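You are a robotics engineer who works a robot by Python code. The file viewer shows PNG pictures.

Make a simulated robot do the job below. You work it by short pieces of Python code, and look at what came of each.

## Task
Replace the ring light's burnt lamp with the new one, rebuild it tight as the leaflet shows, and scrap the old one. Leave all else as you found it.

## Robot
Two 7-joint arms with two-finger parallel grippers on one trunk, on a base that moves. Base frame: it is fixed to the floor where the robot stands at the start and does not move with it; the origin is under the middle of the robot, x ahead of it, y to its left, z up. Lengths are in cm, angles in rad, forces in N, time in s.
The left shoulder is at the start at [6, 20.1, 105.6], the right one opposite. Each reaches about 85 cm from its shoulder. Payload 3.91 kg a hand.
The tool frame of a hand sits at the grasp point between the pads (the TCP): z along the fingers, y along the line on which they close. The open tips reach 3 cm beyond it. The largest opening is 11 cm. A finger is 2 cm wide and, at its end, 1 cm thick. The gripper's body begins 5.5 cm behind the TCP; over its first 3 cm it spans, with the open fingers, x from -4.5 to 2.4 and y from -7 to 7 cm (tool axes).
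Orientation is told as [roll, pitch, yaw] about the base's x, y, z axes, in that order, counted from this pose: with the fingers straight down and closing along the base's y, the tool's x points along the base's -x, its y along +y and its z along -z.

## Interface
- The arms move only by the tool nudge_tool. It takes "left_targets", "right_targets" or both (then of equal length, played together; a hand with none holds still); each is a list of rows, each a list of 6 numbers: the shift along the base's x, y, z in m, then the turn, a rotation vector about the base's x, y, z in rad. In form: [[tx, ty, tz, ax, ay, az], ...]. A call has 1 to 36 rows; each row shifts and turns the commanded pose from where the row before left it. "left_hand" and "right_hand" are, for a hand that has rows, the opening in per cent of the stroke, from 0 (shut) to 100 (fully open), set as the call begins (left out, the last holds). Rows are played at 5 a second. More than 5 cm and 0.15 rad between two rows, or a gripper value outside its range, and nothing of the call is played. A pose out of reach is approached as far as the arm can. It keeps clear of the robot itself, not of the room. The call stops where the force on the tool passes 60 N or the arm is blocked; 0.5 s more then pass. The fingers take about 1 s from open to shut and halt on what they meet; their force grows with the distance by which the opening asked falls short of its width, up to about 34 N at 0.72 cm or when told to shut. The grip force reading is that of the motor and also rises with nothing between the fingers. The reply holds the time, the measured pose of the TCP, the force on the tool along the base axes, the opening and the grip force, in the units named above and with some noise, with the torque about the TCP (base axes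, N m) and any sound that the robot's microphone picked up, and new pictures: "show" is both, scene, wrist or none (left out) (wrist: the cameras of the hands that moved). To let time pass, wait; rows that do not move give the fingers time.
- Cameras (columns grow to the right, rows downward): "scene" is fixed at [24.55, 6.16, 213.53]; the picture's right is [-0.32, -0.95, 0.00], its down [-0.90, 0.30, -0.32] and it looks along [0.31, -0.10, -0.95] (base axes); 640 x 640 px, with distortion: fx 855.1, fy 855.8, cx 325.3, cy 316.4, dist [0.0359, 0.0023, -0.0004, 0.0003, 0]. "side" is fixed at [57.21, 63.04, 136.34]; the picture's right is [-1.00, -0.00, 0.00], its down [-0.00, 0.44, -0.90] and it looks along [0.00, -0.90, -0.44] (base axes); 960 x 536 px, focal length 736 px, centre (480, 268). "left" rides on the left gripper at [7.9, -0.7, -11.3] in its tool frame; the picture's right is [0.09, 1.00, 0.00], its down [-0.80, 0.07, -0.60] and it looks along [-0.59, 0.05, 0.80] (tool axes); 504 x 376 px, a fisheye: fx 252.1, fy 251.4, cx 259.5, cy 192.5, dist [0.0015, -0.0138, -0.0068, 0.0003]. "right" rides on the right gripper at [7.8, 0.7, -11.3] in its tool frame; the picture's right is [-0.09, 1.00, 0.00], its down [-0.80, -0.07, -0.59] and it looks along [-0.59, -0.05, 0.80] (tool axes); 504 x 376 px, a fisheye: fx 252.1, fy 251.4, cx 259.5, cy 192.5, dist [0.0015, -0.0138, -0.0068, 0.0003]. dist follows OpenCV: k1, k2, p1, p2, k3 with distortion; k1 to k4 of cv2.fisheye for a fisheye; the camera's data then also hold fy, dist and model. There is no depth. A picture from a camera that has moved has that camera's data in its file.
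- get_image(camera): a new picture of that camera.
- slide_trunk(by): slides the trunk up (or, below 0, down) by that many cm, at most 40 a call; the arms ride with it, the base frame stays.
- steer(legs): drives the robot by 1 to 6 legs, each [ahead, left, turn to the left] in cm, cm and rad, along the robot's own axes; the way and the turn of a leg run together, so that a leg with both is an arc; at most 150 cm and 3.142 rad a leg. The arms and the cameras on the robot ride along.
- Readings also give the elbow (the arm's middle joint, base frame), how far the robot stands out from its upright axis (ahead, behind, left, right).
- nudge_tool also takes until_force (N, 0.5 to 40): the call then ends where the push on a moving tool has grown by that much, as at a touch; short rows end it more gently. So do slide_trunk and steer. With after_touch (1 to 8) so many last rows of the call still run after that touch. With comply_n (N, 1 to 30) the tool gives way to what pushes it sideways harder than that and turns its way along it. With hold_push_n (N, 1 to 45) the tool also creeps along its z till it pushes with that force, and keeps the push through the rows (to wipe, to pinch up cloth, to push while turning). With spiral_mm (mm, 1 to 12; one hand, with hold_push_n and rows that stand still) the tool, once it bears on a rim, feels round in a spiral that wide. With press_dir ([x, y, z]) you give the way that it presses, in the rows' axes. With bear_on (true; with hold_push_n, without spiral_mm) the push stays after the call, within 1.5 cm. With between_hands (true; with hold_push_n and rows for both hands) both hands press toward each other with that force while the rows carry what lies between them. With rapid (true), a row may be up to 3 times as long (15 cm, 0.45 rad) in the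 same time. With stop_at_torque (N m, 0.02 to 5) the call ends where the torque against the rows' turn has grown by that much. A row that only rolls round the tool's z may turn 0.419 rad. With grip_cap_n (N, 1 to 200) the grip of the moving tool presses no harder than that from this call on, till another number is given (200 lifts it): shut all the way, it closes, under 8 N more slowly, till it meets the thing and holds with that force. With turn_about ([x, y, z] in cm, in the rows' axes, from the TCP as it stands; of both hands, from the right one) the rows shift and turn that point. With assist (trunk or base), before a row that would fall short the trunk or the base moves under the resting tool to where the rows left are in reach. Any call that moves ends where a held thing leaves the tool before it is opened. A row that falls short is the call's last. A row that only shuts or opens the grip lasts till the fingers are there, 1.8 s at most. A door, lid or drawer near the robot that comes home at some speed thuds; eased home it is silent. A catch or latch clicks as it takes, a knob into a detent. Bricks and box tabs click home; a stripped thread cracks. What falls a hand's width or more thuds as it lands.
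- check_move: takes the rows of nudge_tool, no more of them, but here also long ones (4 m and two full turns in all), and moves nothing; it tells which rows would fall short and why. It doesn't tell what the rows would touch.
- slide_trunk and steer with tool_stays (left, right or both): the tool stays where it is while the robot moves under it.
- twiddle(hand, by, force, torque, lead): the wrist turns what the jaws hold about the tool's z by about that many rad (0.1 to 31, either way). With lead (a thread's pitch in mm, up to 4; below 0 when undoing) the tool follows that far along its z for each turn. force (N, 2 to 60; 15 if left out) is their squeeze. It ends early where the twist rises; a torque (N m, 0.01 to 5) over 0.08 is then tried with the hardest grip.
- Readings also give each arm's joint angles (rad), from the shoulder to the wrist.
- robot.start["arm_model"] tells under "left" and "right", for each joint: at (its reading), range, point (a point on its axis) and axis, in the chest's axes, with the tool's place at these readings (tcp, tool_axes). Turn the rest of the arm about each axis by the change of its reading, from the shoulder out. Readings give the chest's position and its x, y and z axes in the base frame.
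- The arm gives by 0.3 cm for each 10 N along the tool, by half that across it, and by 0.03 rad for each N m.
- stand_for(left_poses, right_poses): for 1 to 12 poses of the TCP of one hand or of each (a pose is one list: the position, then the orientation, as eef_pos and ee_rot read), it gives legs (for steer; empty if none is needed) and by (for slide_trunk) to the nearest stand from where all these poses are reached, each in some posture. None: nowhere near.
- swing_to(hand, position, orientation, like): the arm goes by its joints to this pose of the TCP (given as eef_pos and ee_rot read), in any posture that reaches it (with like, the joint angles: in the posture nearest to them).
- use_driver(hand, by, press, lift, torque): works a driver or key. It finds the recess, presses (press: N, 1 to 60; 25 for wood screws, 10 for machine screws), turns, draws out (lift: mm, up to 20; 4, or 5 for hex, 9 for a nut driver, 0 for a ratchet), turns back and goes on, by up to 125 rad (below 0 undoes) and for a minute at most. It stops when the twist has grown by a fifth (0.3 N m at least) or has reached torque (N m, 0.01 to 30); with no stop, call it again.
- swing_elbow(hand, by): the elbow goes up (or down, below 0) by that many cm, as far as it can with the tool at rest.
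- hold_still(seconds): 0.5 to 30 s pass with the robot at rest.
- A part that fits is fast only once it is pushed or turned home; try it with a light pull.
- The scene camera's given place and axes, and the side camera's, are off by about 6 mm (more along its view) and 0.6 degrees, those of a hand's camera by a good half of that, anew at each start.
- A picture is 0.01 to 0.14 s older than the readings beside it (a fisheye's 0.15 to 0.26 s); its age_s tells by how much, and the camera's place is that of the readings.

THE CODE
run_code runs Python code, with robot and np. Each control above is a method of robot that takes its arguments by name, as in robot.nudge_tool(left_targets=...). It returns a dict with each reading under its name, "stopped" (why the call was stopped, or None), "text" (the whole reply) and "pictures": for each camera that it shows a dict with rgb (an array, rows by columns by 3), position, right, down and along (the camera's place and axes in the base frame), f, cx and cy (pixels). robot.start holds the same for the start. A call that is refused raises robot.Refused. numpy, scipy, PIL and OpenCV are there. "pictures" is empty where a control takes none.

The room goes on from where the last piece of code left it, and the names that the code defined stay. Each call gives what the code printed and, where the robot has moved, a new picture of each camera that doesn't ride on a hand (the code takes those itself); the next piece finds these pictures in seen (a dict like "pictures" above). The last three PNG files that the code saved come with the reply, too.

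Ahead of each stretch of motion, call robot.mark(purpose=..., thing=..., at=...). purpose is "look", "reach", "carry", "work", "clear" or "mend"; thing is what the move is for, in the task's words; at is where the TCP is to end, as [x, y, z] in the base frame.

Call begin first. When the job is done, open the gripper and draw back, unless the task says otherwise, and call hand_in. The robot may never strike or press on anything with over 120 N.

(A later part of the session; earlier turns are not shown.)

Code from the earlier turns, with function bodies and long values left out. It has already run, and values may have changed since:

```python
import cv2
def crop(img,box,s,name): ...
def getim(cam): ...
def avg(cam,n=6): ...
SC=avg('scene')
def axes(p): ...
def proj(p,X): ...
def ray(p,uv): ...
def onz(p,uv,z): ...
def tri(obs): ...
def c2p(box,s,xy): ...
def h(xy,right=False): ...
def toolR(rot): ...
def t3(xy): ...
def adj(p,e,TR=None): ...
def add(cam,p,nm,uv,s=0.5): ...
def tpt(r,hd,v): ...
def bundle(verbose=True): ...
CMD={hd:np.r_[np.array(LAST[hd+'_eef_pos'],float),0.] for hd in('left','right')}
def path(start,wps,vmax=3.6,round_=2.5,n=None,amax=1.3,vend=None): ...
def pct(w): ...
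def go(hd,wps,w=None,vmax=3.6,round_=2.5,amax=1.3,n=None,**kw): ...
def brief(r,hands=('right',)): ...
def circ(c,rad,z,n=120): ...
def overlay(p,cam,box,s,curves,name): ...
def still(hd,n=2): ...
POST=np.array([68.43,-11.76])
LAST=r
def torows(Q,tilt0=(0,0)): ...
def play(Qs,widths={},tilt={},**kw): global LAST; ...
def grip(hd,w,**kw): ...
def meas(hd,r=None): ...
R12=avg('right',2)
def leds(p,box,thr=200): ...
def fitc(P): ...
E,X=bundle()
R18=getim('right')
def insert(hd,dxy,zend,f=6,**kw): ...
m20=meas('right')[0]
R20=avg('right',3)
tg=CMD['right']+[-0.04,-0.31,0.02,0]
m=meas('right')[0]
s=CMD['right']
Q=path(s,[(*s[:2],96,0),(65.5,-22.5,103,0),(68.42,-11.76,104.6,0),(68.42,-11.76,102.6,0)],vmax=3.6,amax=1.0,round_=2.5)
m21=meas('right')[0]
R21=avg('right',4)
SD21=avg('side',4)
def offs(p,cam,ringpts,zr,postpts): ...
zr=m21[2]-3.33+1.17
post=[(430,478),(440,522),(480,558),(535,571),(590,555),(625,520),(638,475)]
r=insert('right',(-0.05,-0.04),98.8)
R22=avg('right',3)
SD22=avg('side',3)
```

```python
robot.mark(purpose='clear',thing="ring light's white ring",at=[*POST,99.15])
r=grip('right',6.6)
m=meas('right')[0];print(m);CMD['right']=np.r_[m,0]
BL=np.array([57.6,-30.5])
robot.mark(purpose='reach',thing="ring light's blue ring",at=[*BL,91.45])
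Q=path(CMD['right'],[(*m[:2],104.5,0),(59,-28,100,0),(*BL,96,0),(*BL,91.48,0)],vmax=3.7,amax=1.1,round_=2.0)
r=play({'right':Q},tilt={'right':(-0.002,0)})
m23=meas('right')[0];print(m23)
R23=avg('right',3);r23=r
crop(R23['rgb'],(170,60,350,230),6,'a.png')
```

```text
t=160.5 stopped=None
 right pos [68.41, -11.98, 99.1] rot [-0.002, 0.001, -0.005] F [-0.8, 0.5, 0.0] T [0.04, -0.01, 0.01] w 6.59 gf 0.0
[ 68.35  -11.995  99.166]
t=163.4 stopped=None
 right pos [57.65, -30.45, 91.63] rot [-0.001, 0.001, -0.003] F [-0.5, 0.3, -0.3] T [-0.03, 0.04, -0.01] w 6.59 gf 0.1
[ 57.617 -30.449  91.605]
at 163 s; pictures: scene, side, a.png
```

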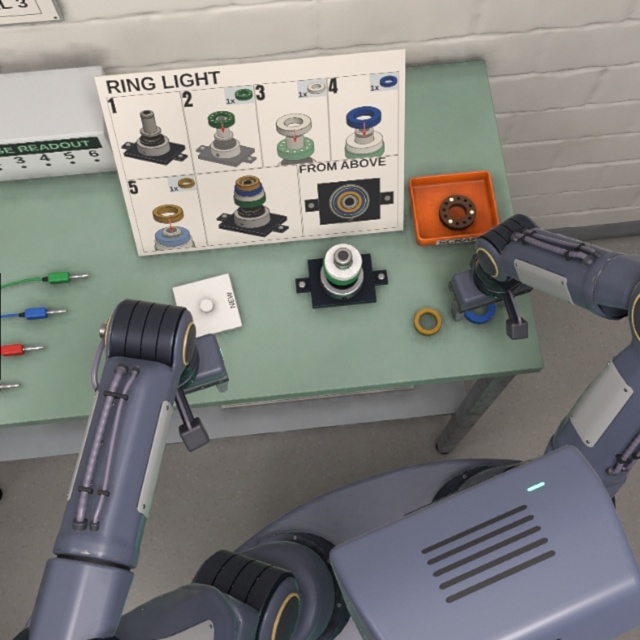

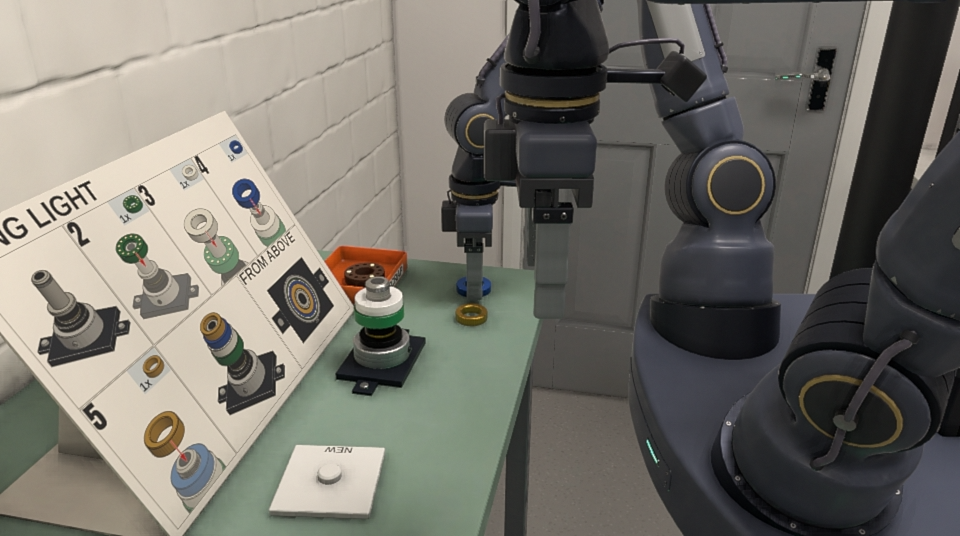

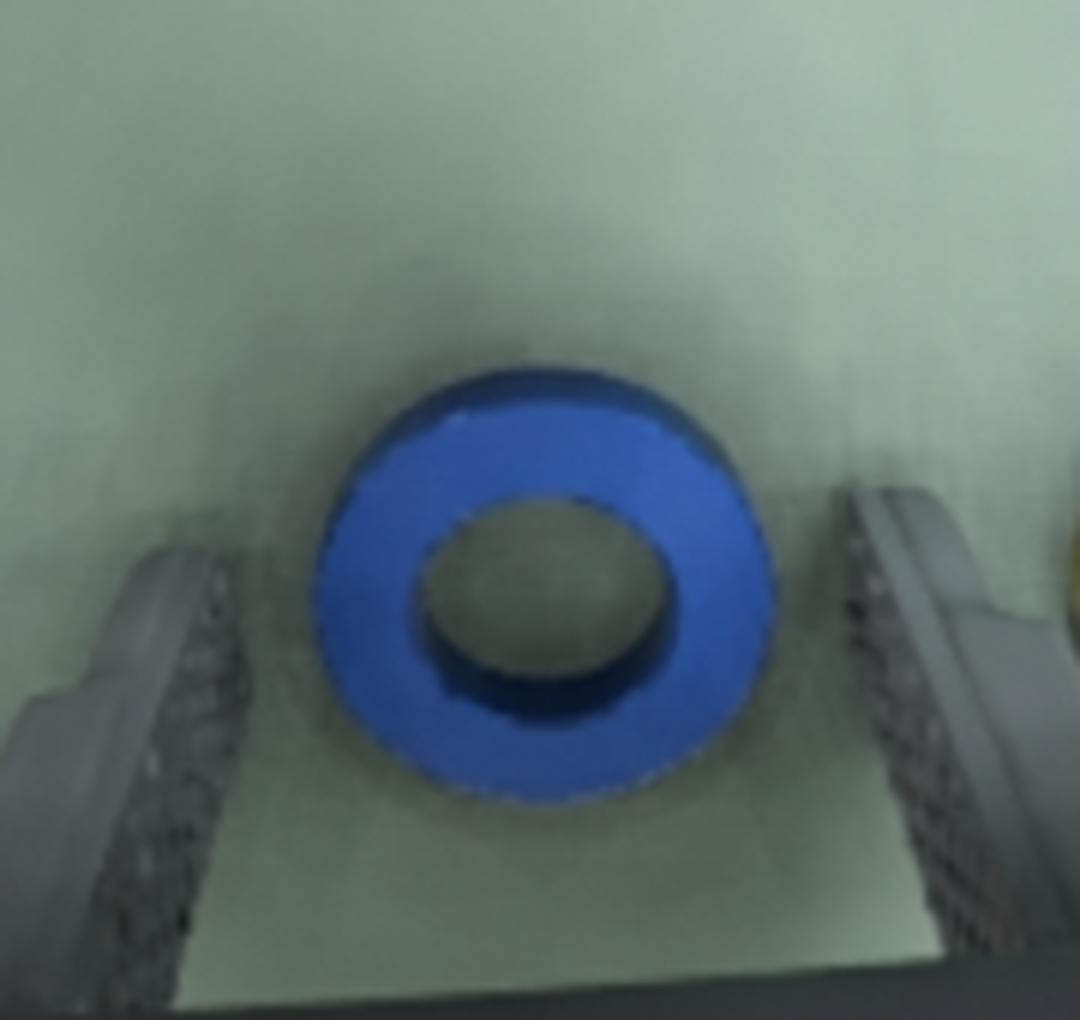

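```python
CMD['right']=np.r_[m23,0]
tg=CMD['right']+[-0.03,0.03,-0.12,0]
r=play({'right':np.array([CMD['right']]+[tg]*4)},{'right':0},grip_cap_n=18)
m=meas('right')[0];print(m);CMD['right']=np.r_[(m+tg[:3])/2,0];zgB=CMD['right'][2]
assert 4.7<r['right_width']<5.1
robot.mark(purpose='carry',thing="ring light's blue ring",at=[*POST,100.25])
s=CMD['right']
Q=path(s,[(*s[:2],96,0),(61,-24.5,103,0),(68.45,-11.78,104.6,0),(68.45,-11.78,102.6,0)],vmax=3.6,amax=1.0,round_=2.5)
r=play({'right':Q})
m24=meas('right')[0];print(m24)
R24=avg('right',4);SD24=avg('side',4);r24=r
crop(R24['rgb'],(200,100,320,220),9,'a.png')
crop(SD24['rgb'],(340,245,420,335),12,'b.png')
```

```text
t=164.5 stopped=None
 right pos [57.62, -30.37, 91.41] rot [-0.002, 0.005, -0.003] F [0.4, 0.7, 3.1] T [0.1, 0.01, 0.05] w 4.91 gf 10.9
[ 57.644 -30.337  91.402]
t=167.5 stopped=None
 right pos [68.36, -11.75, 102.45] rot [-0.002, 0.003, -0.003] F [-0.3, 0.8, -0.3] T [0.04, 0.0, -0.02] w 4.90 gf 16.2
[ 68.316 -11.774 102.484]
at 168 s; pictures: scene, side, a.png, b.png
```

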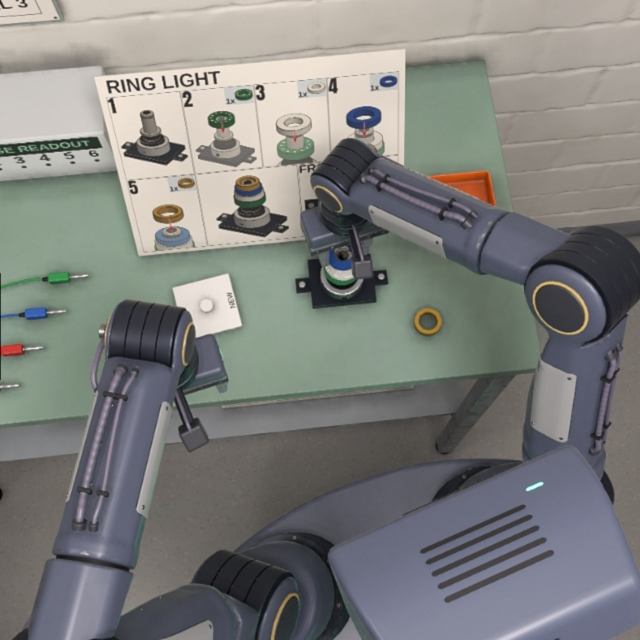

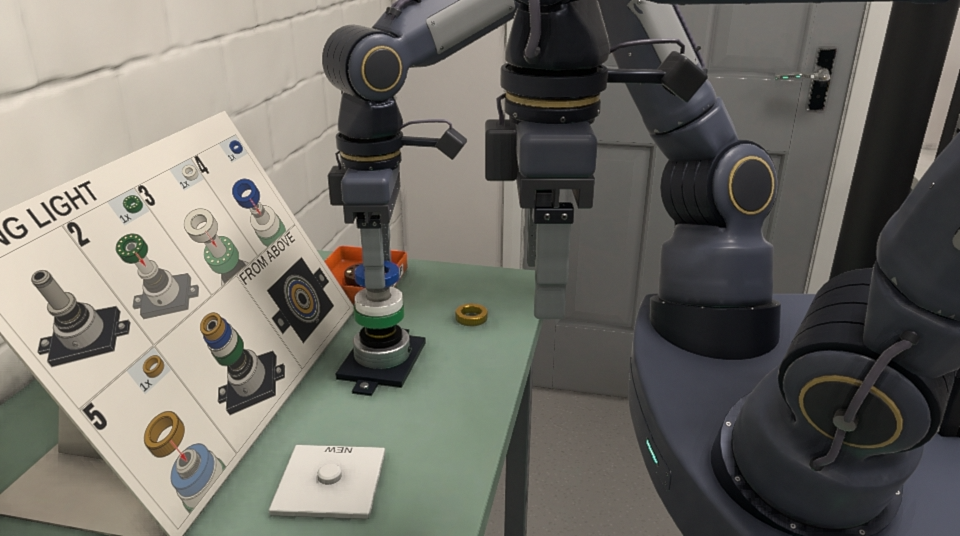

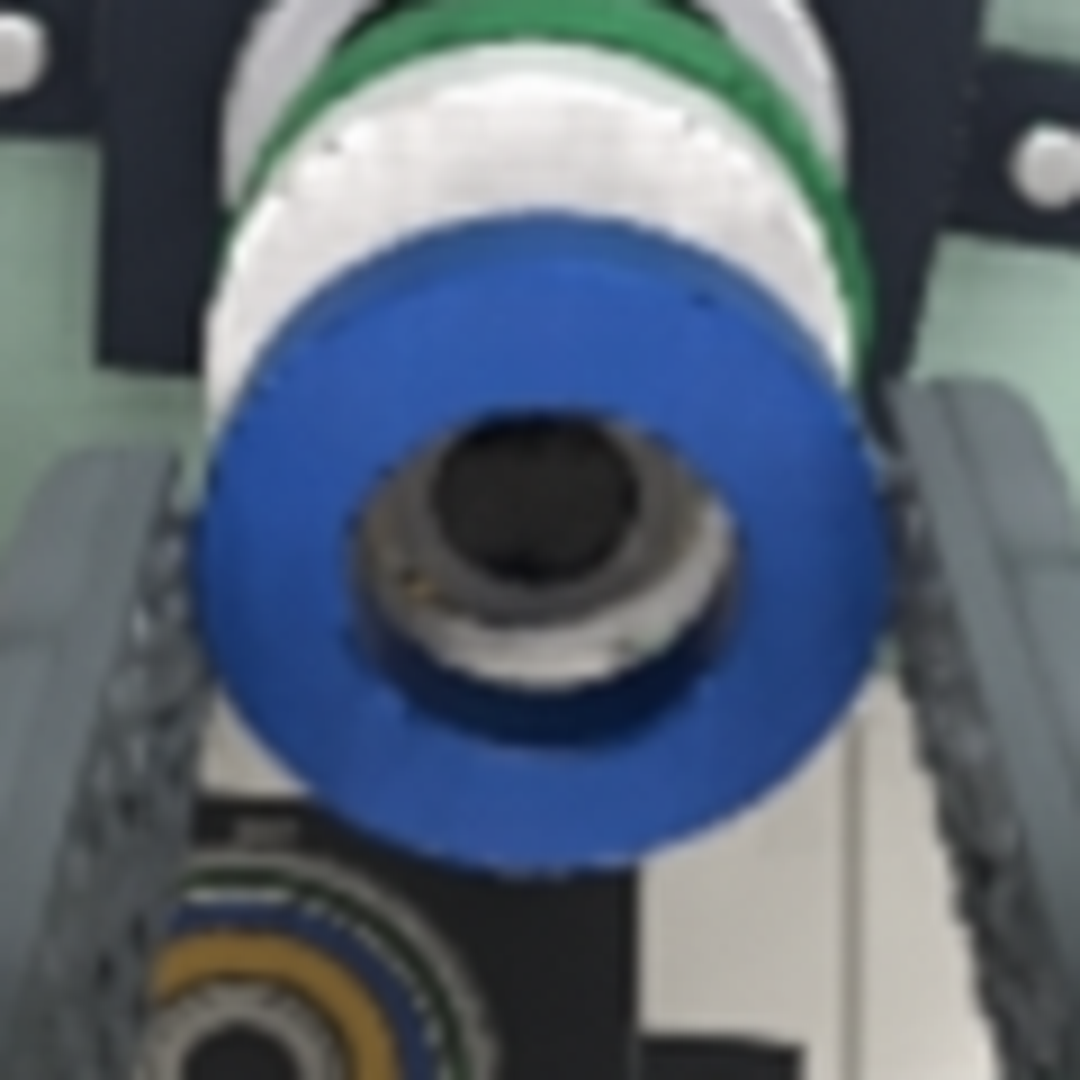

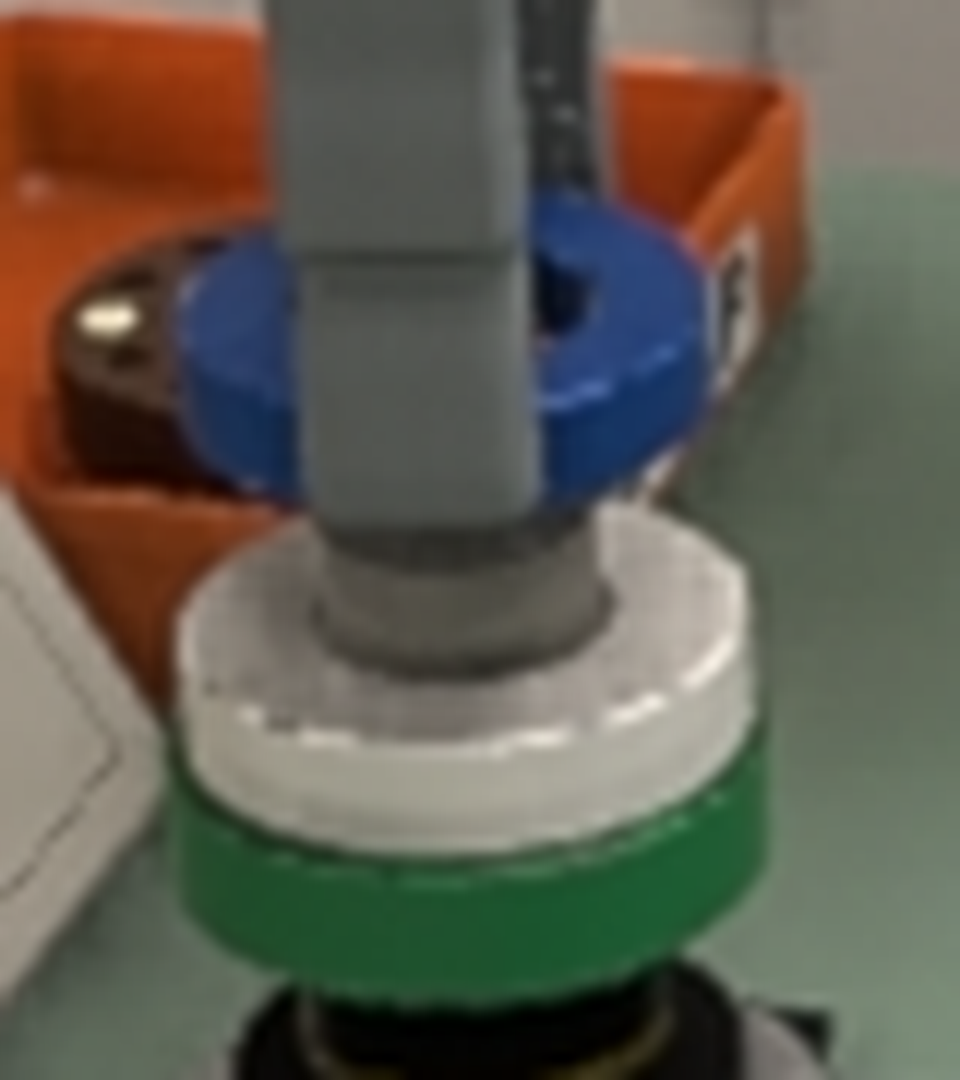

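```python
CMD['right']=np.r_[m24,0]
robot.mark(purpose='carry',thing="ring light's blue ring",at=[*POST,100.2])
r=insert('right',(-0.01,-0.03),99.7)
print(meas('right'))
R25=avg('right',3);SD25=avg('side',3);r25=r
crop(R25['rgb'],(170,60,350,230),6,'a.png')
crop(SD25['rgb'],(345,252,415,332),12,'b.png')
# nut on the bench
cS=adj(SC,E['scene']);s=getim('scene');im=s['rgb'].astype(int)
msk=(im[...,0]-im[...,2]>70)&(im[...,1]>110);msk[:300]=0;msk[345:]=0;msk[:,:408]=0;msk[:,450:]=0
ys,xs=np.nonzero(msk);print(onz(cS,((xs.min()+xs.max())/2,(ys.min()+ys.max())/2),89.2))
for p in (R12,R20,R18):
    im=cv2.resize(p['rgb'],None,fx=4,fy=4,interpolation=cv2.INTER_CUBIC).astype(int);msk=((im[...,0]-im[...,2]>85)&(im[...,1]>130)&(im[...,0]-im[...,1]<70)).astype(np.uint8);msk[420:]=0
    cs,_=cv2.findContours(msk,cv2.RETR_CCOMP,cv2.CHAIN_APPROX_NONE);q=adj(p,E['right'])
    for c in cs:
        if len(c)>250: print(len(c),fitc(np.array([onz(q,(u+0.5)/4-0.5,89.2) for u in c[::8,0]])))
```

```text
t=169.6 stopped=stopped in row 7 (right hand): the force on the tool changed by as much as was asked; the commanded pose now lies on the row's line, as far along as the tool got
 right pos [68.42, -11.85, 100.32] rot [0.0, 0.004, -0.005] F [-0.9, 1.5, -0.2] T [0.02, -0.01, -0.03] w 4.90 gf 16.1
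(array([ 68.39 , -11.859, 100.243]), array([ 0.   ,  0.004, -0.005]))
[ 57.877 -22.08   89.2  ]
814 (array([ 57.912, -22.063]), np.float64(2.051722749783644), np.float64(0.011709552260428009))
583 (array([ 57.938, -22.048]), np.float64(1.4746891970453706), np.float64(0.0118322623230853))
820 (array([ 57.992, -22.208]), np.float64(2.00558089820967), np.float64(0.013453367328658514))
582 (array([ 58.014, -22.194]), np.float64(1.4354462069521983), np.float64(0.011686578418899895))
at 170 s; pictures: scene, side, a.png, b.png
```

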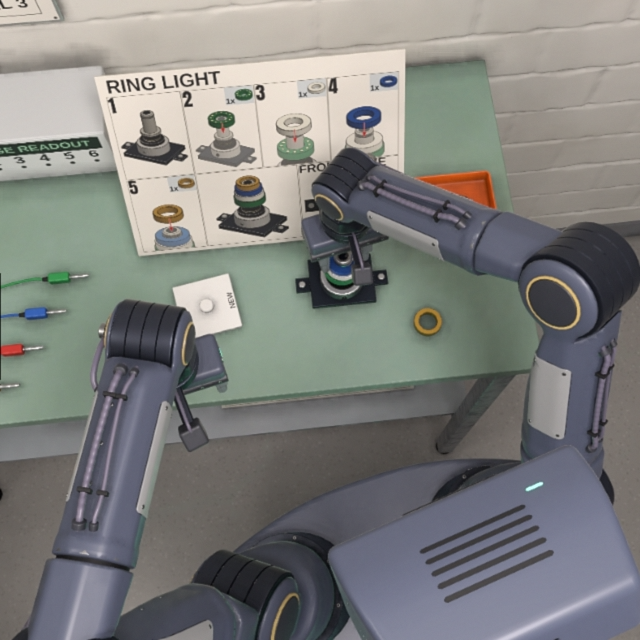

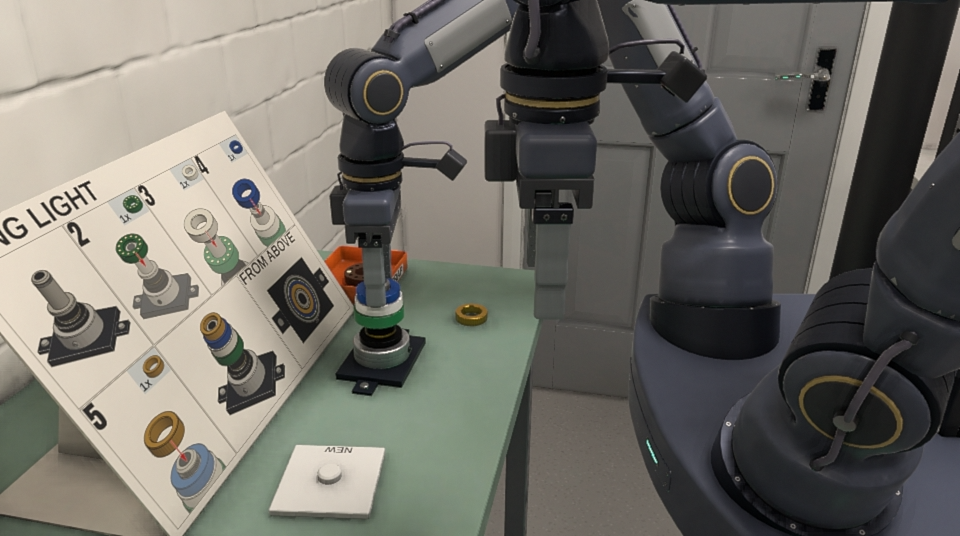

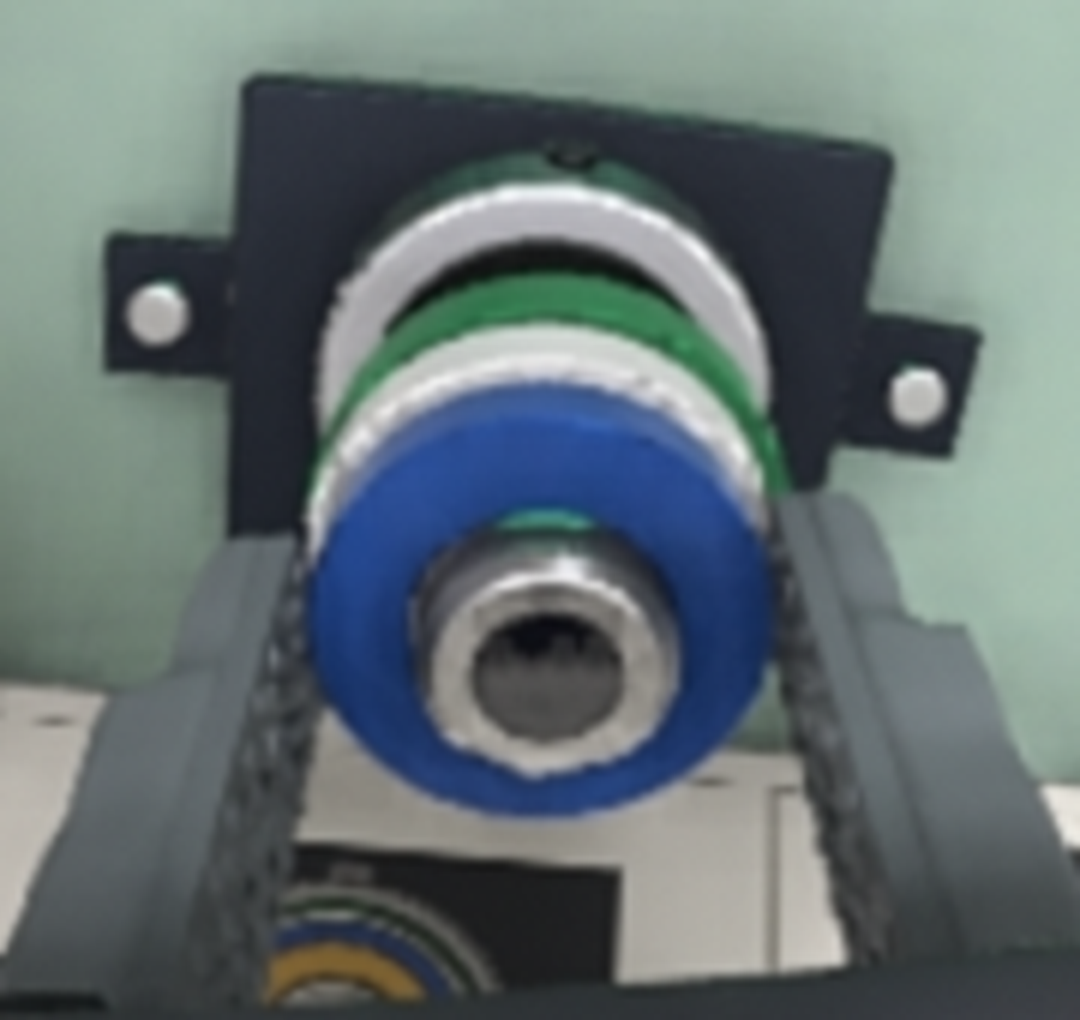

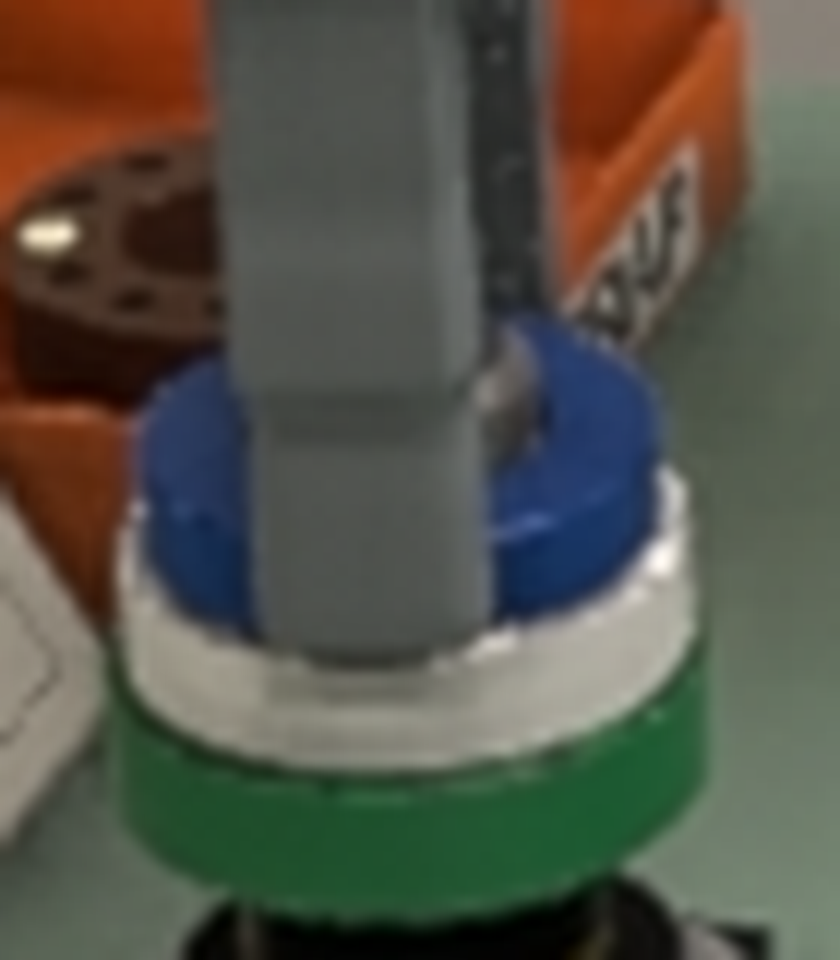

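```python
robot.mark(purpose='clear',thing="ring light's blue ring",at=[*POST,100.25])
r=grip('right',6.0)
m=meas('right')[0];print(m);CMD['right']=np.r_[m,0]
NT=np.array([57.94,-22.11])
robot.mark(purpose='reach',thing="ring light's brass nut",at=[*NT,91.45])
Q=path(CMD['right'],[(*m[:2],104.5,0),(59.5,-20.5,101,0),(*NT,96,0),(*NT,91.45,0)],vmax=3.6,amax=1.1,round_=2.0)
r=play({'right':Q},tilt={'right':(0,0.002)})
m26=meas('right')[0];print(m26)
R26=avg('right',3);r26=r
crop(R26['rgb'],(170,60,350,230),6,'a.png')
```

```text
t=170.5 stopped=None
 right pos [68.42, -11.84, 100.21] rot [0.0, 0.006, -0.005] F [0.4, -0.5, -0.4] T [0.01, 0.0, 0.01] w 5.97 gf 0.1
[ 68.401 -11.84  100.205]
t=173.0 stopped=None
 right pos [57.9, -22.24, 91.44] rot [0.002, 0.004, -0.005] F [-0.3, 1.2, 0.8] T [0.02, -0.02, -0.01] w 5.97 gf 0.0
[ 57.821 -22.222  91.52 ]
at 173 s; pictures: scene, side, a.png
```

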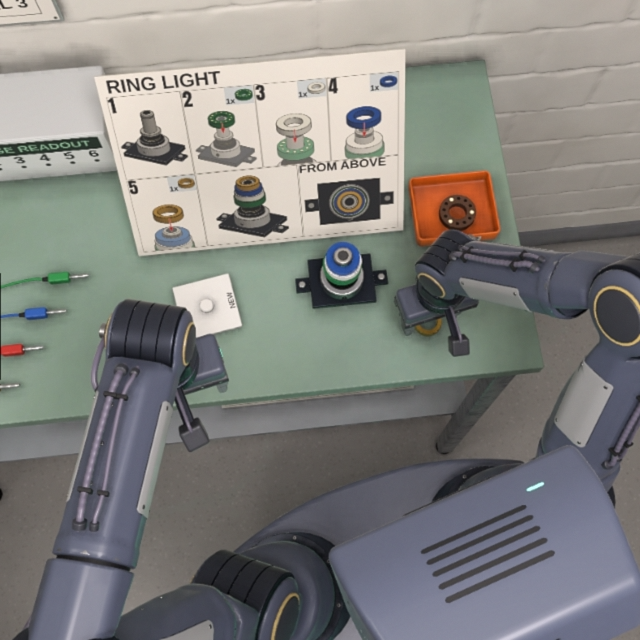

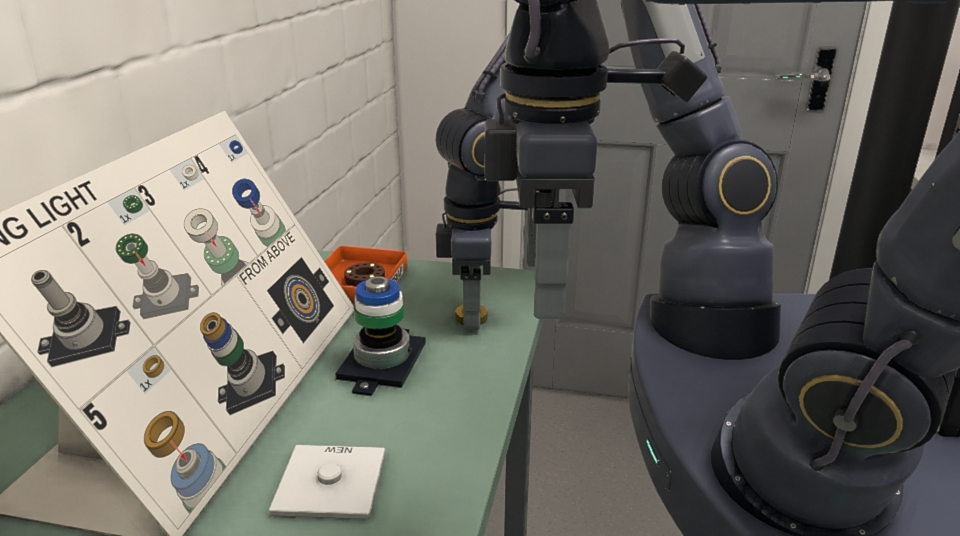

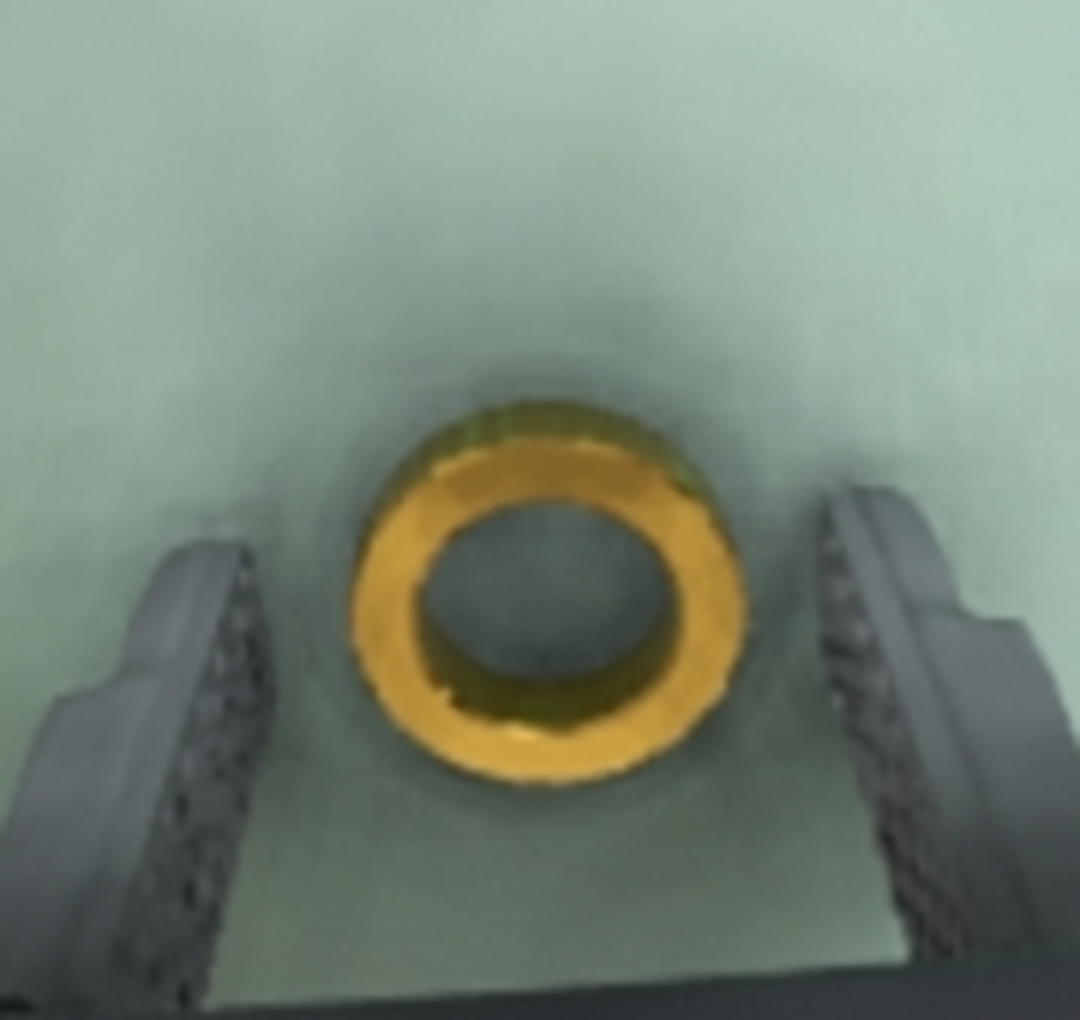

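```python
CMD['right']=np.r_[m26,0]
tg=CMD['right']+[-0.03,0.08,0.0,0]
r=play({'right':np.array([CMD['right']]+[tg]*5)},{'right':0},tilt={'right':(0.001,0.002)},grip_cap_n=20)
m=meas('right')[0];print(m);CMD['right']=np.r_[(m+tg[:3])/2,0]
assert 3.95<r['right_width']<4.3
robot.mark(purpose='carry',thing="ring light's brass nut",at=[*POST,101.9])
s=CMD['right']
Q=path(s,[(*s[:2],96,0),(60.5,-19.5,103,0),(68.45,-11.78,104.6,0),(68.45,-11.78,102.6,0)],vmax=3.6,amax=1.0,round_=2.5)
r=play({'right':Q})
m27=meas('right')[0];print(m27)
R27=avg('right',4);SD27=avg('side',4);r27=r
crop(R27['rgb'],(200,100,320,220),9,'a.png')
crop(SD27['rgb'],(340,245,420,335),12,'b.png')
```

```text
t=175.3 stopped=None
 right pos [57.68, -22.09, 91.47] rot [-0.002, -0.002, -0.003] F [-1.1, -0.2, 2.4] T [0.01, 0.06, 0.07] w 4.17 gf 18.1
[ 57.799 -22.085  91.488]
t=177.8 stopped=None
 right pos [68.64, -11.68, 102.37] rot [-0.002, -0.003, -0.003] F [0.3, -0.4, -0.9] T [0.0, 0.0, -0.01] w 4.17 gf 18.2
[ 68.628 -11.696 102.472]
at 178 s; pictures: scene, side, a.png, b.png
```

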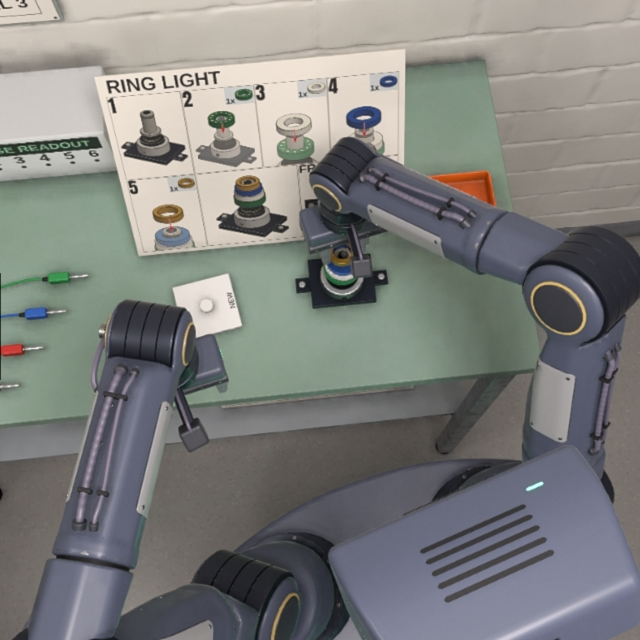

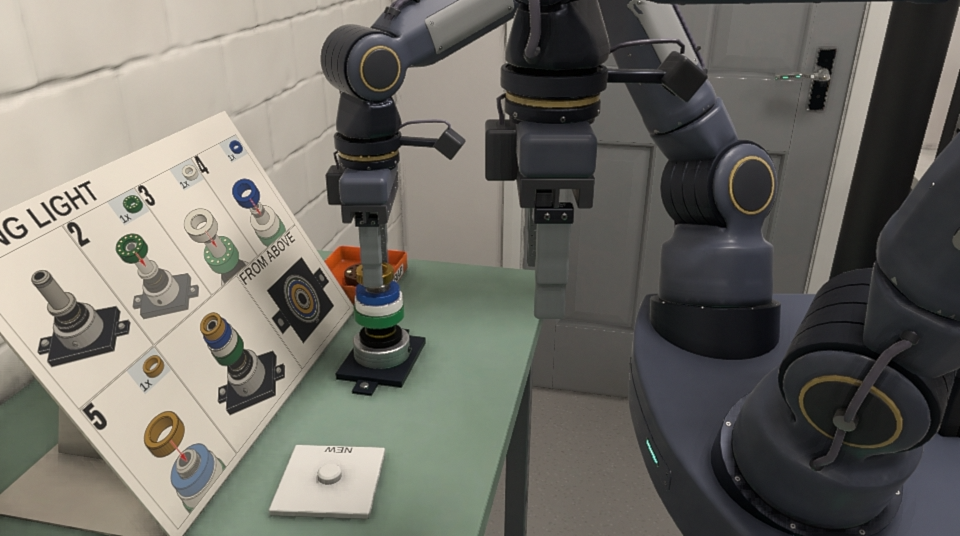

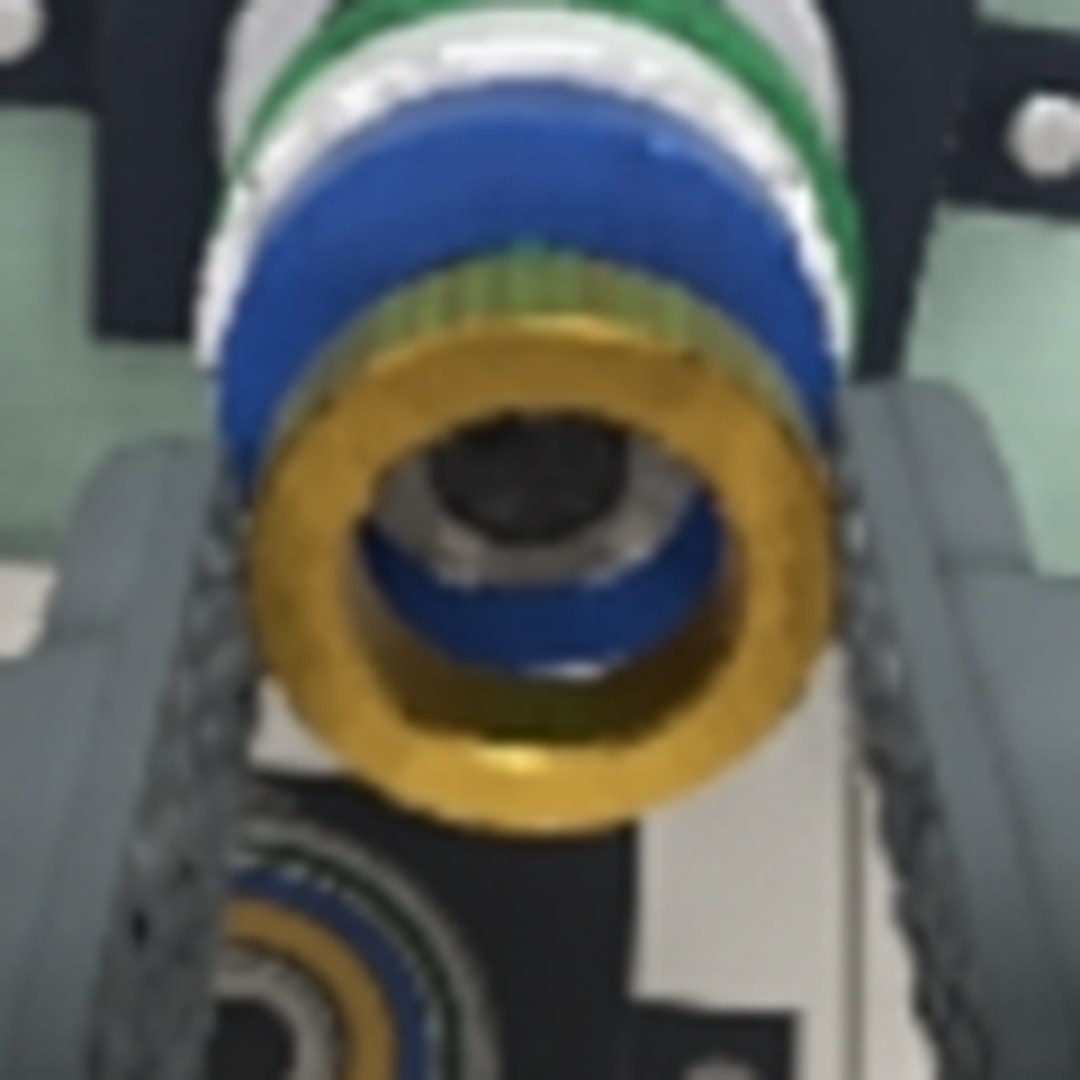

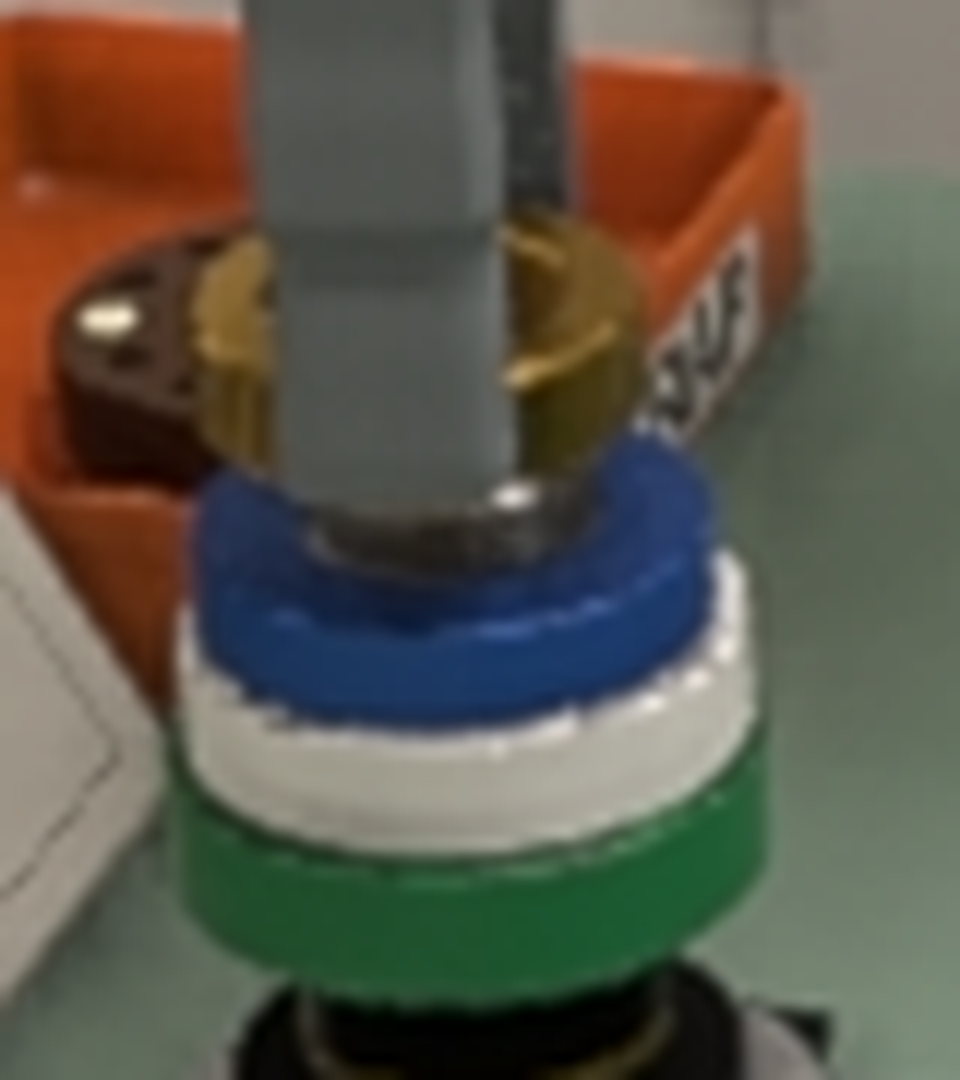

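```python
zr=m27[2]-3.25+1.0
post=[(427,455),(438,495),(478,531),(531,544),(585,531),(620,495),(633,452)]
o=offs(R27,'right',[(345,575),(545,408),(748,570),(545,752),(410,718),(680,708)],zr,post)
CMD['right']=np.r_[m27,0]
robot.mark(purpose='carry',thing="ring light's brass nut",at=[*POST,101.9])
s=CMD['right'];d=np.array([-0.23,-0.06])
Q=[s,s+[*d,-0.03,0]]+[s+[*d,-0.03-0.17*i,0] for i in range(1,8)]
r=play({'right':np.array(Q)},tilt={'right':(-0.002,-0.002)},until_force=4)
m28=meas('right')[0];print(m28)
R28=avg('right',4);SD28=avg('side',4);r28=r
crop(R28['rgb'],(200,100,320,220),9,'a.png')
crop(SD28['rgb'],(340,245,420,335),12,'b.png')
```

```text
ring [ 68.834 -11.705] 1.43 0.023 post [ 68.421 -11.764] 0.767 0.005 offset [-0.413 -0.059]
t=179.9 stopped=stopped in row 8 (right hand): the force on the tool changed by as much as was asked; the commanded pose now lies on the row's line, as far along as the tool got
 right pos [68.47, -11.78, 101.76] rot [-0.001, -0.005, -0.004] F [1.0, 0.8, -1.8] T [0.04, -0.05, -0.01] w 4.17 gf 18.5
[ 68.404 -11.712 101.739]
at 180 s; pictures: scene, side, a.png, b.png
```

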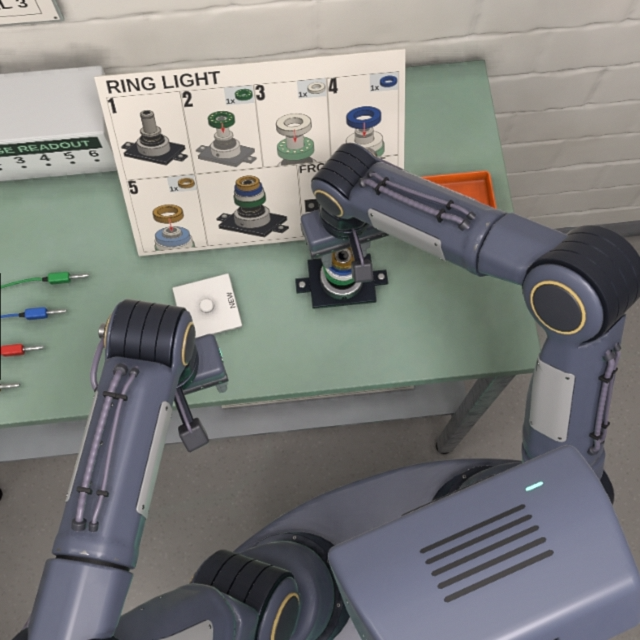

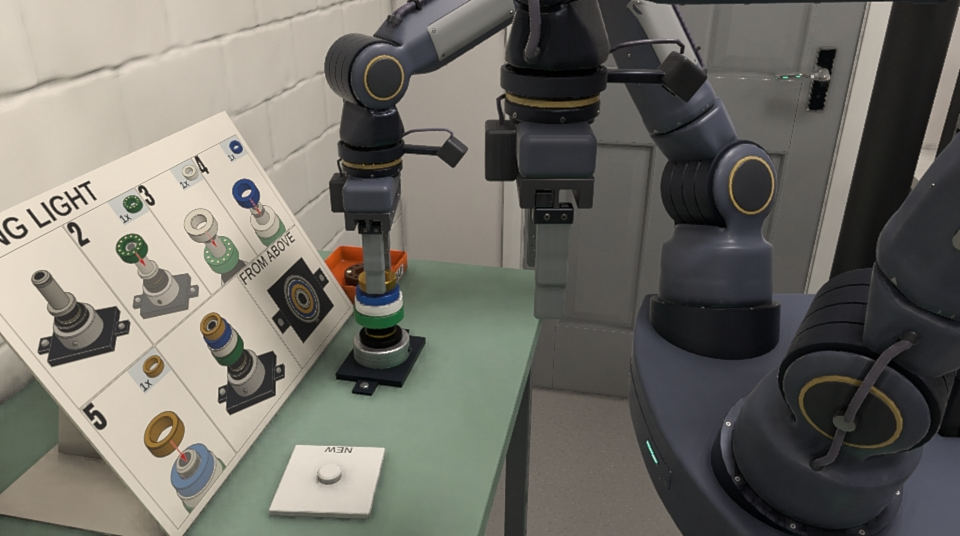

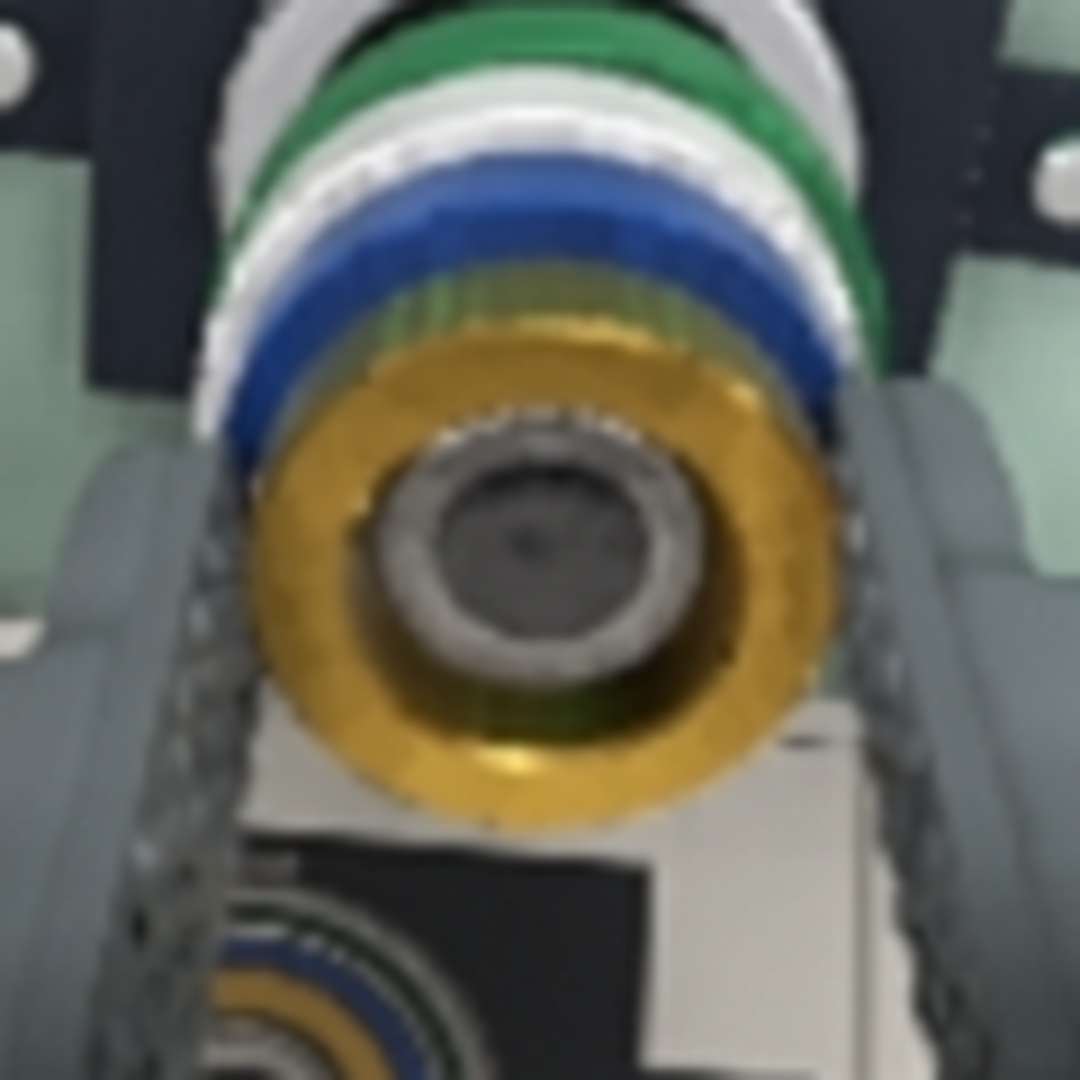

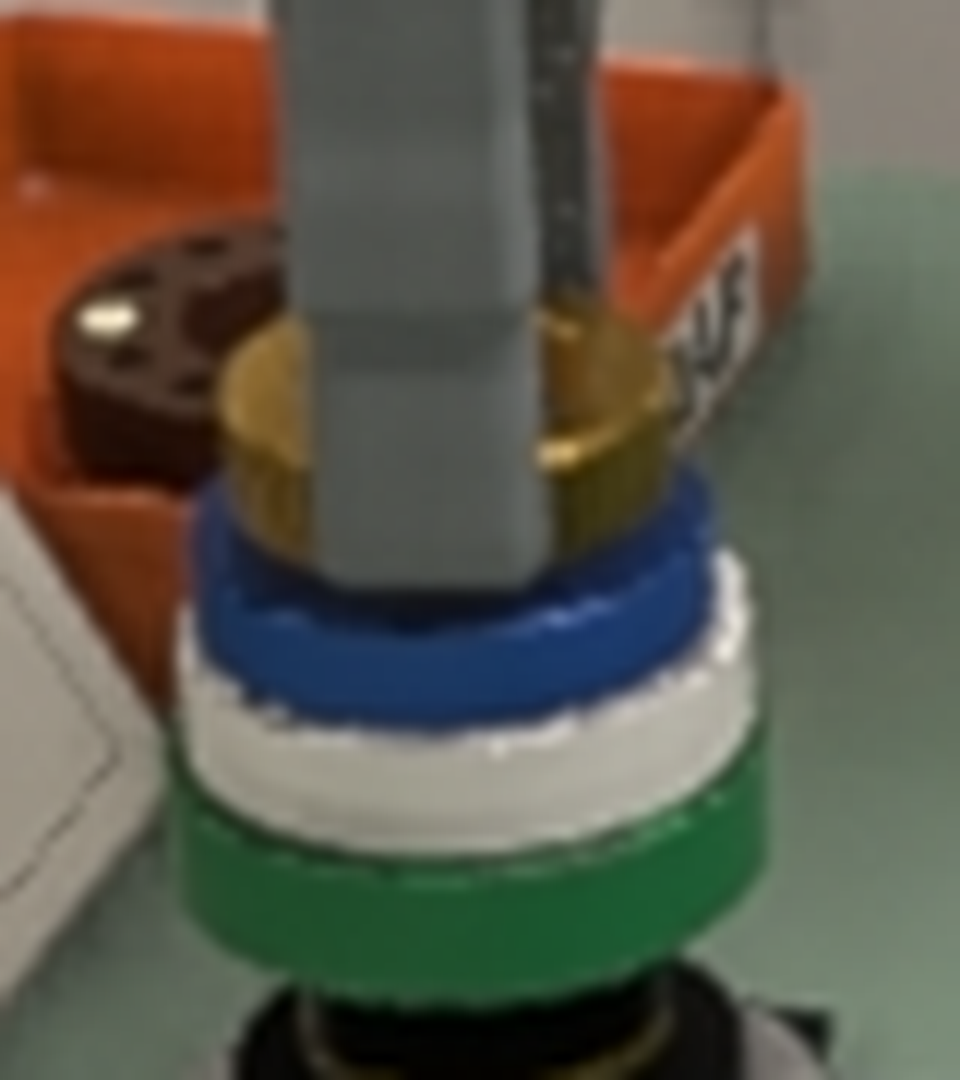

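```python
print(LAST['right_joint angles'],[l for l in LAST['text'].split('\n') if 'allow' in l])
CMD['right']=np.r_[m28,0]
robot.mark(purpose='work',thing="ring light's brass nut",at=[*POST,101.3])
dy=[0.06,0.12,0.18]+[0.22]*7+[0.16,0.08]
Q=np.array([CMD['right']-[0,0,0,a] for a in np.r_[0,np.cumsum(dy)]]);print(Q[-1])
print(robot.check_move(right_targets=torows(Q))['text'])
r=play({'right':Q},hold_push_n=4,stop_at_torque=0.25)
m29=meas('right')[0];print(m29,r['right_joint angles'])
R29=avg('right',4);SD29=avg('side',4);r29=r
crop(R29['rgb'],(200,100,320,220),9,'a.png')
crop(SD29['rgb'],(340,245,420,335),12,'b.png')
```

```text
[-0.408, 0.597, 0.014, 1.546, -0.36, 1.166, 0.592] ["right joints allow a turn about the tool's z of: [3.491, -4.014]"]
[ 68.404 -11.712 101.739  -2.14 ]
every row is in reach
t=182.9 stopped=None
 right pos [68.54, -11.69, 101.59] rot [0.01, 0.006, -2.141] F [8.8, 0.7, 4.8] T [0.07, -0.22, 0.04] w 4.17 gf 18.0
[ 68.519 -11.67  101.621] [-0.744, 0.646, -0.483, 1.545, -0.056, 1.114, 2.498]
at 183 s; pictures: scene, side, a.png, b.png
```

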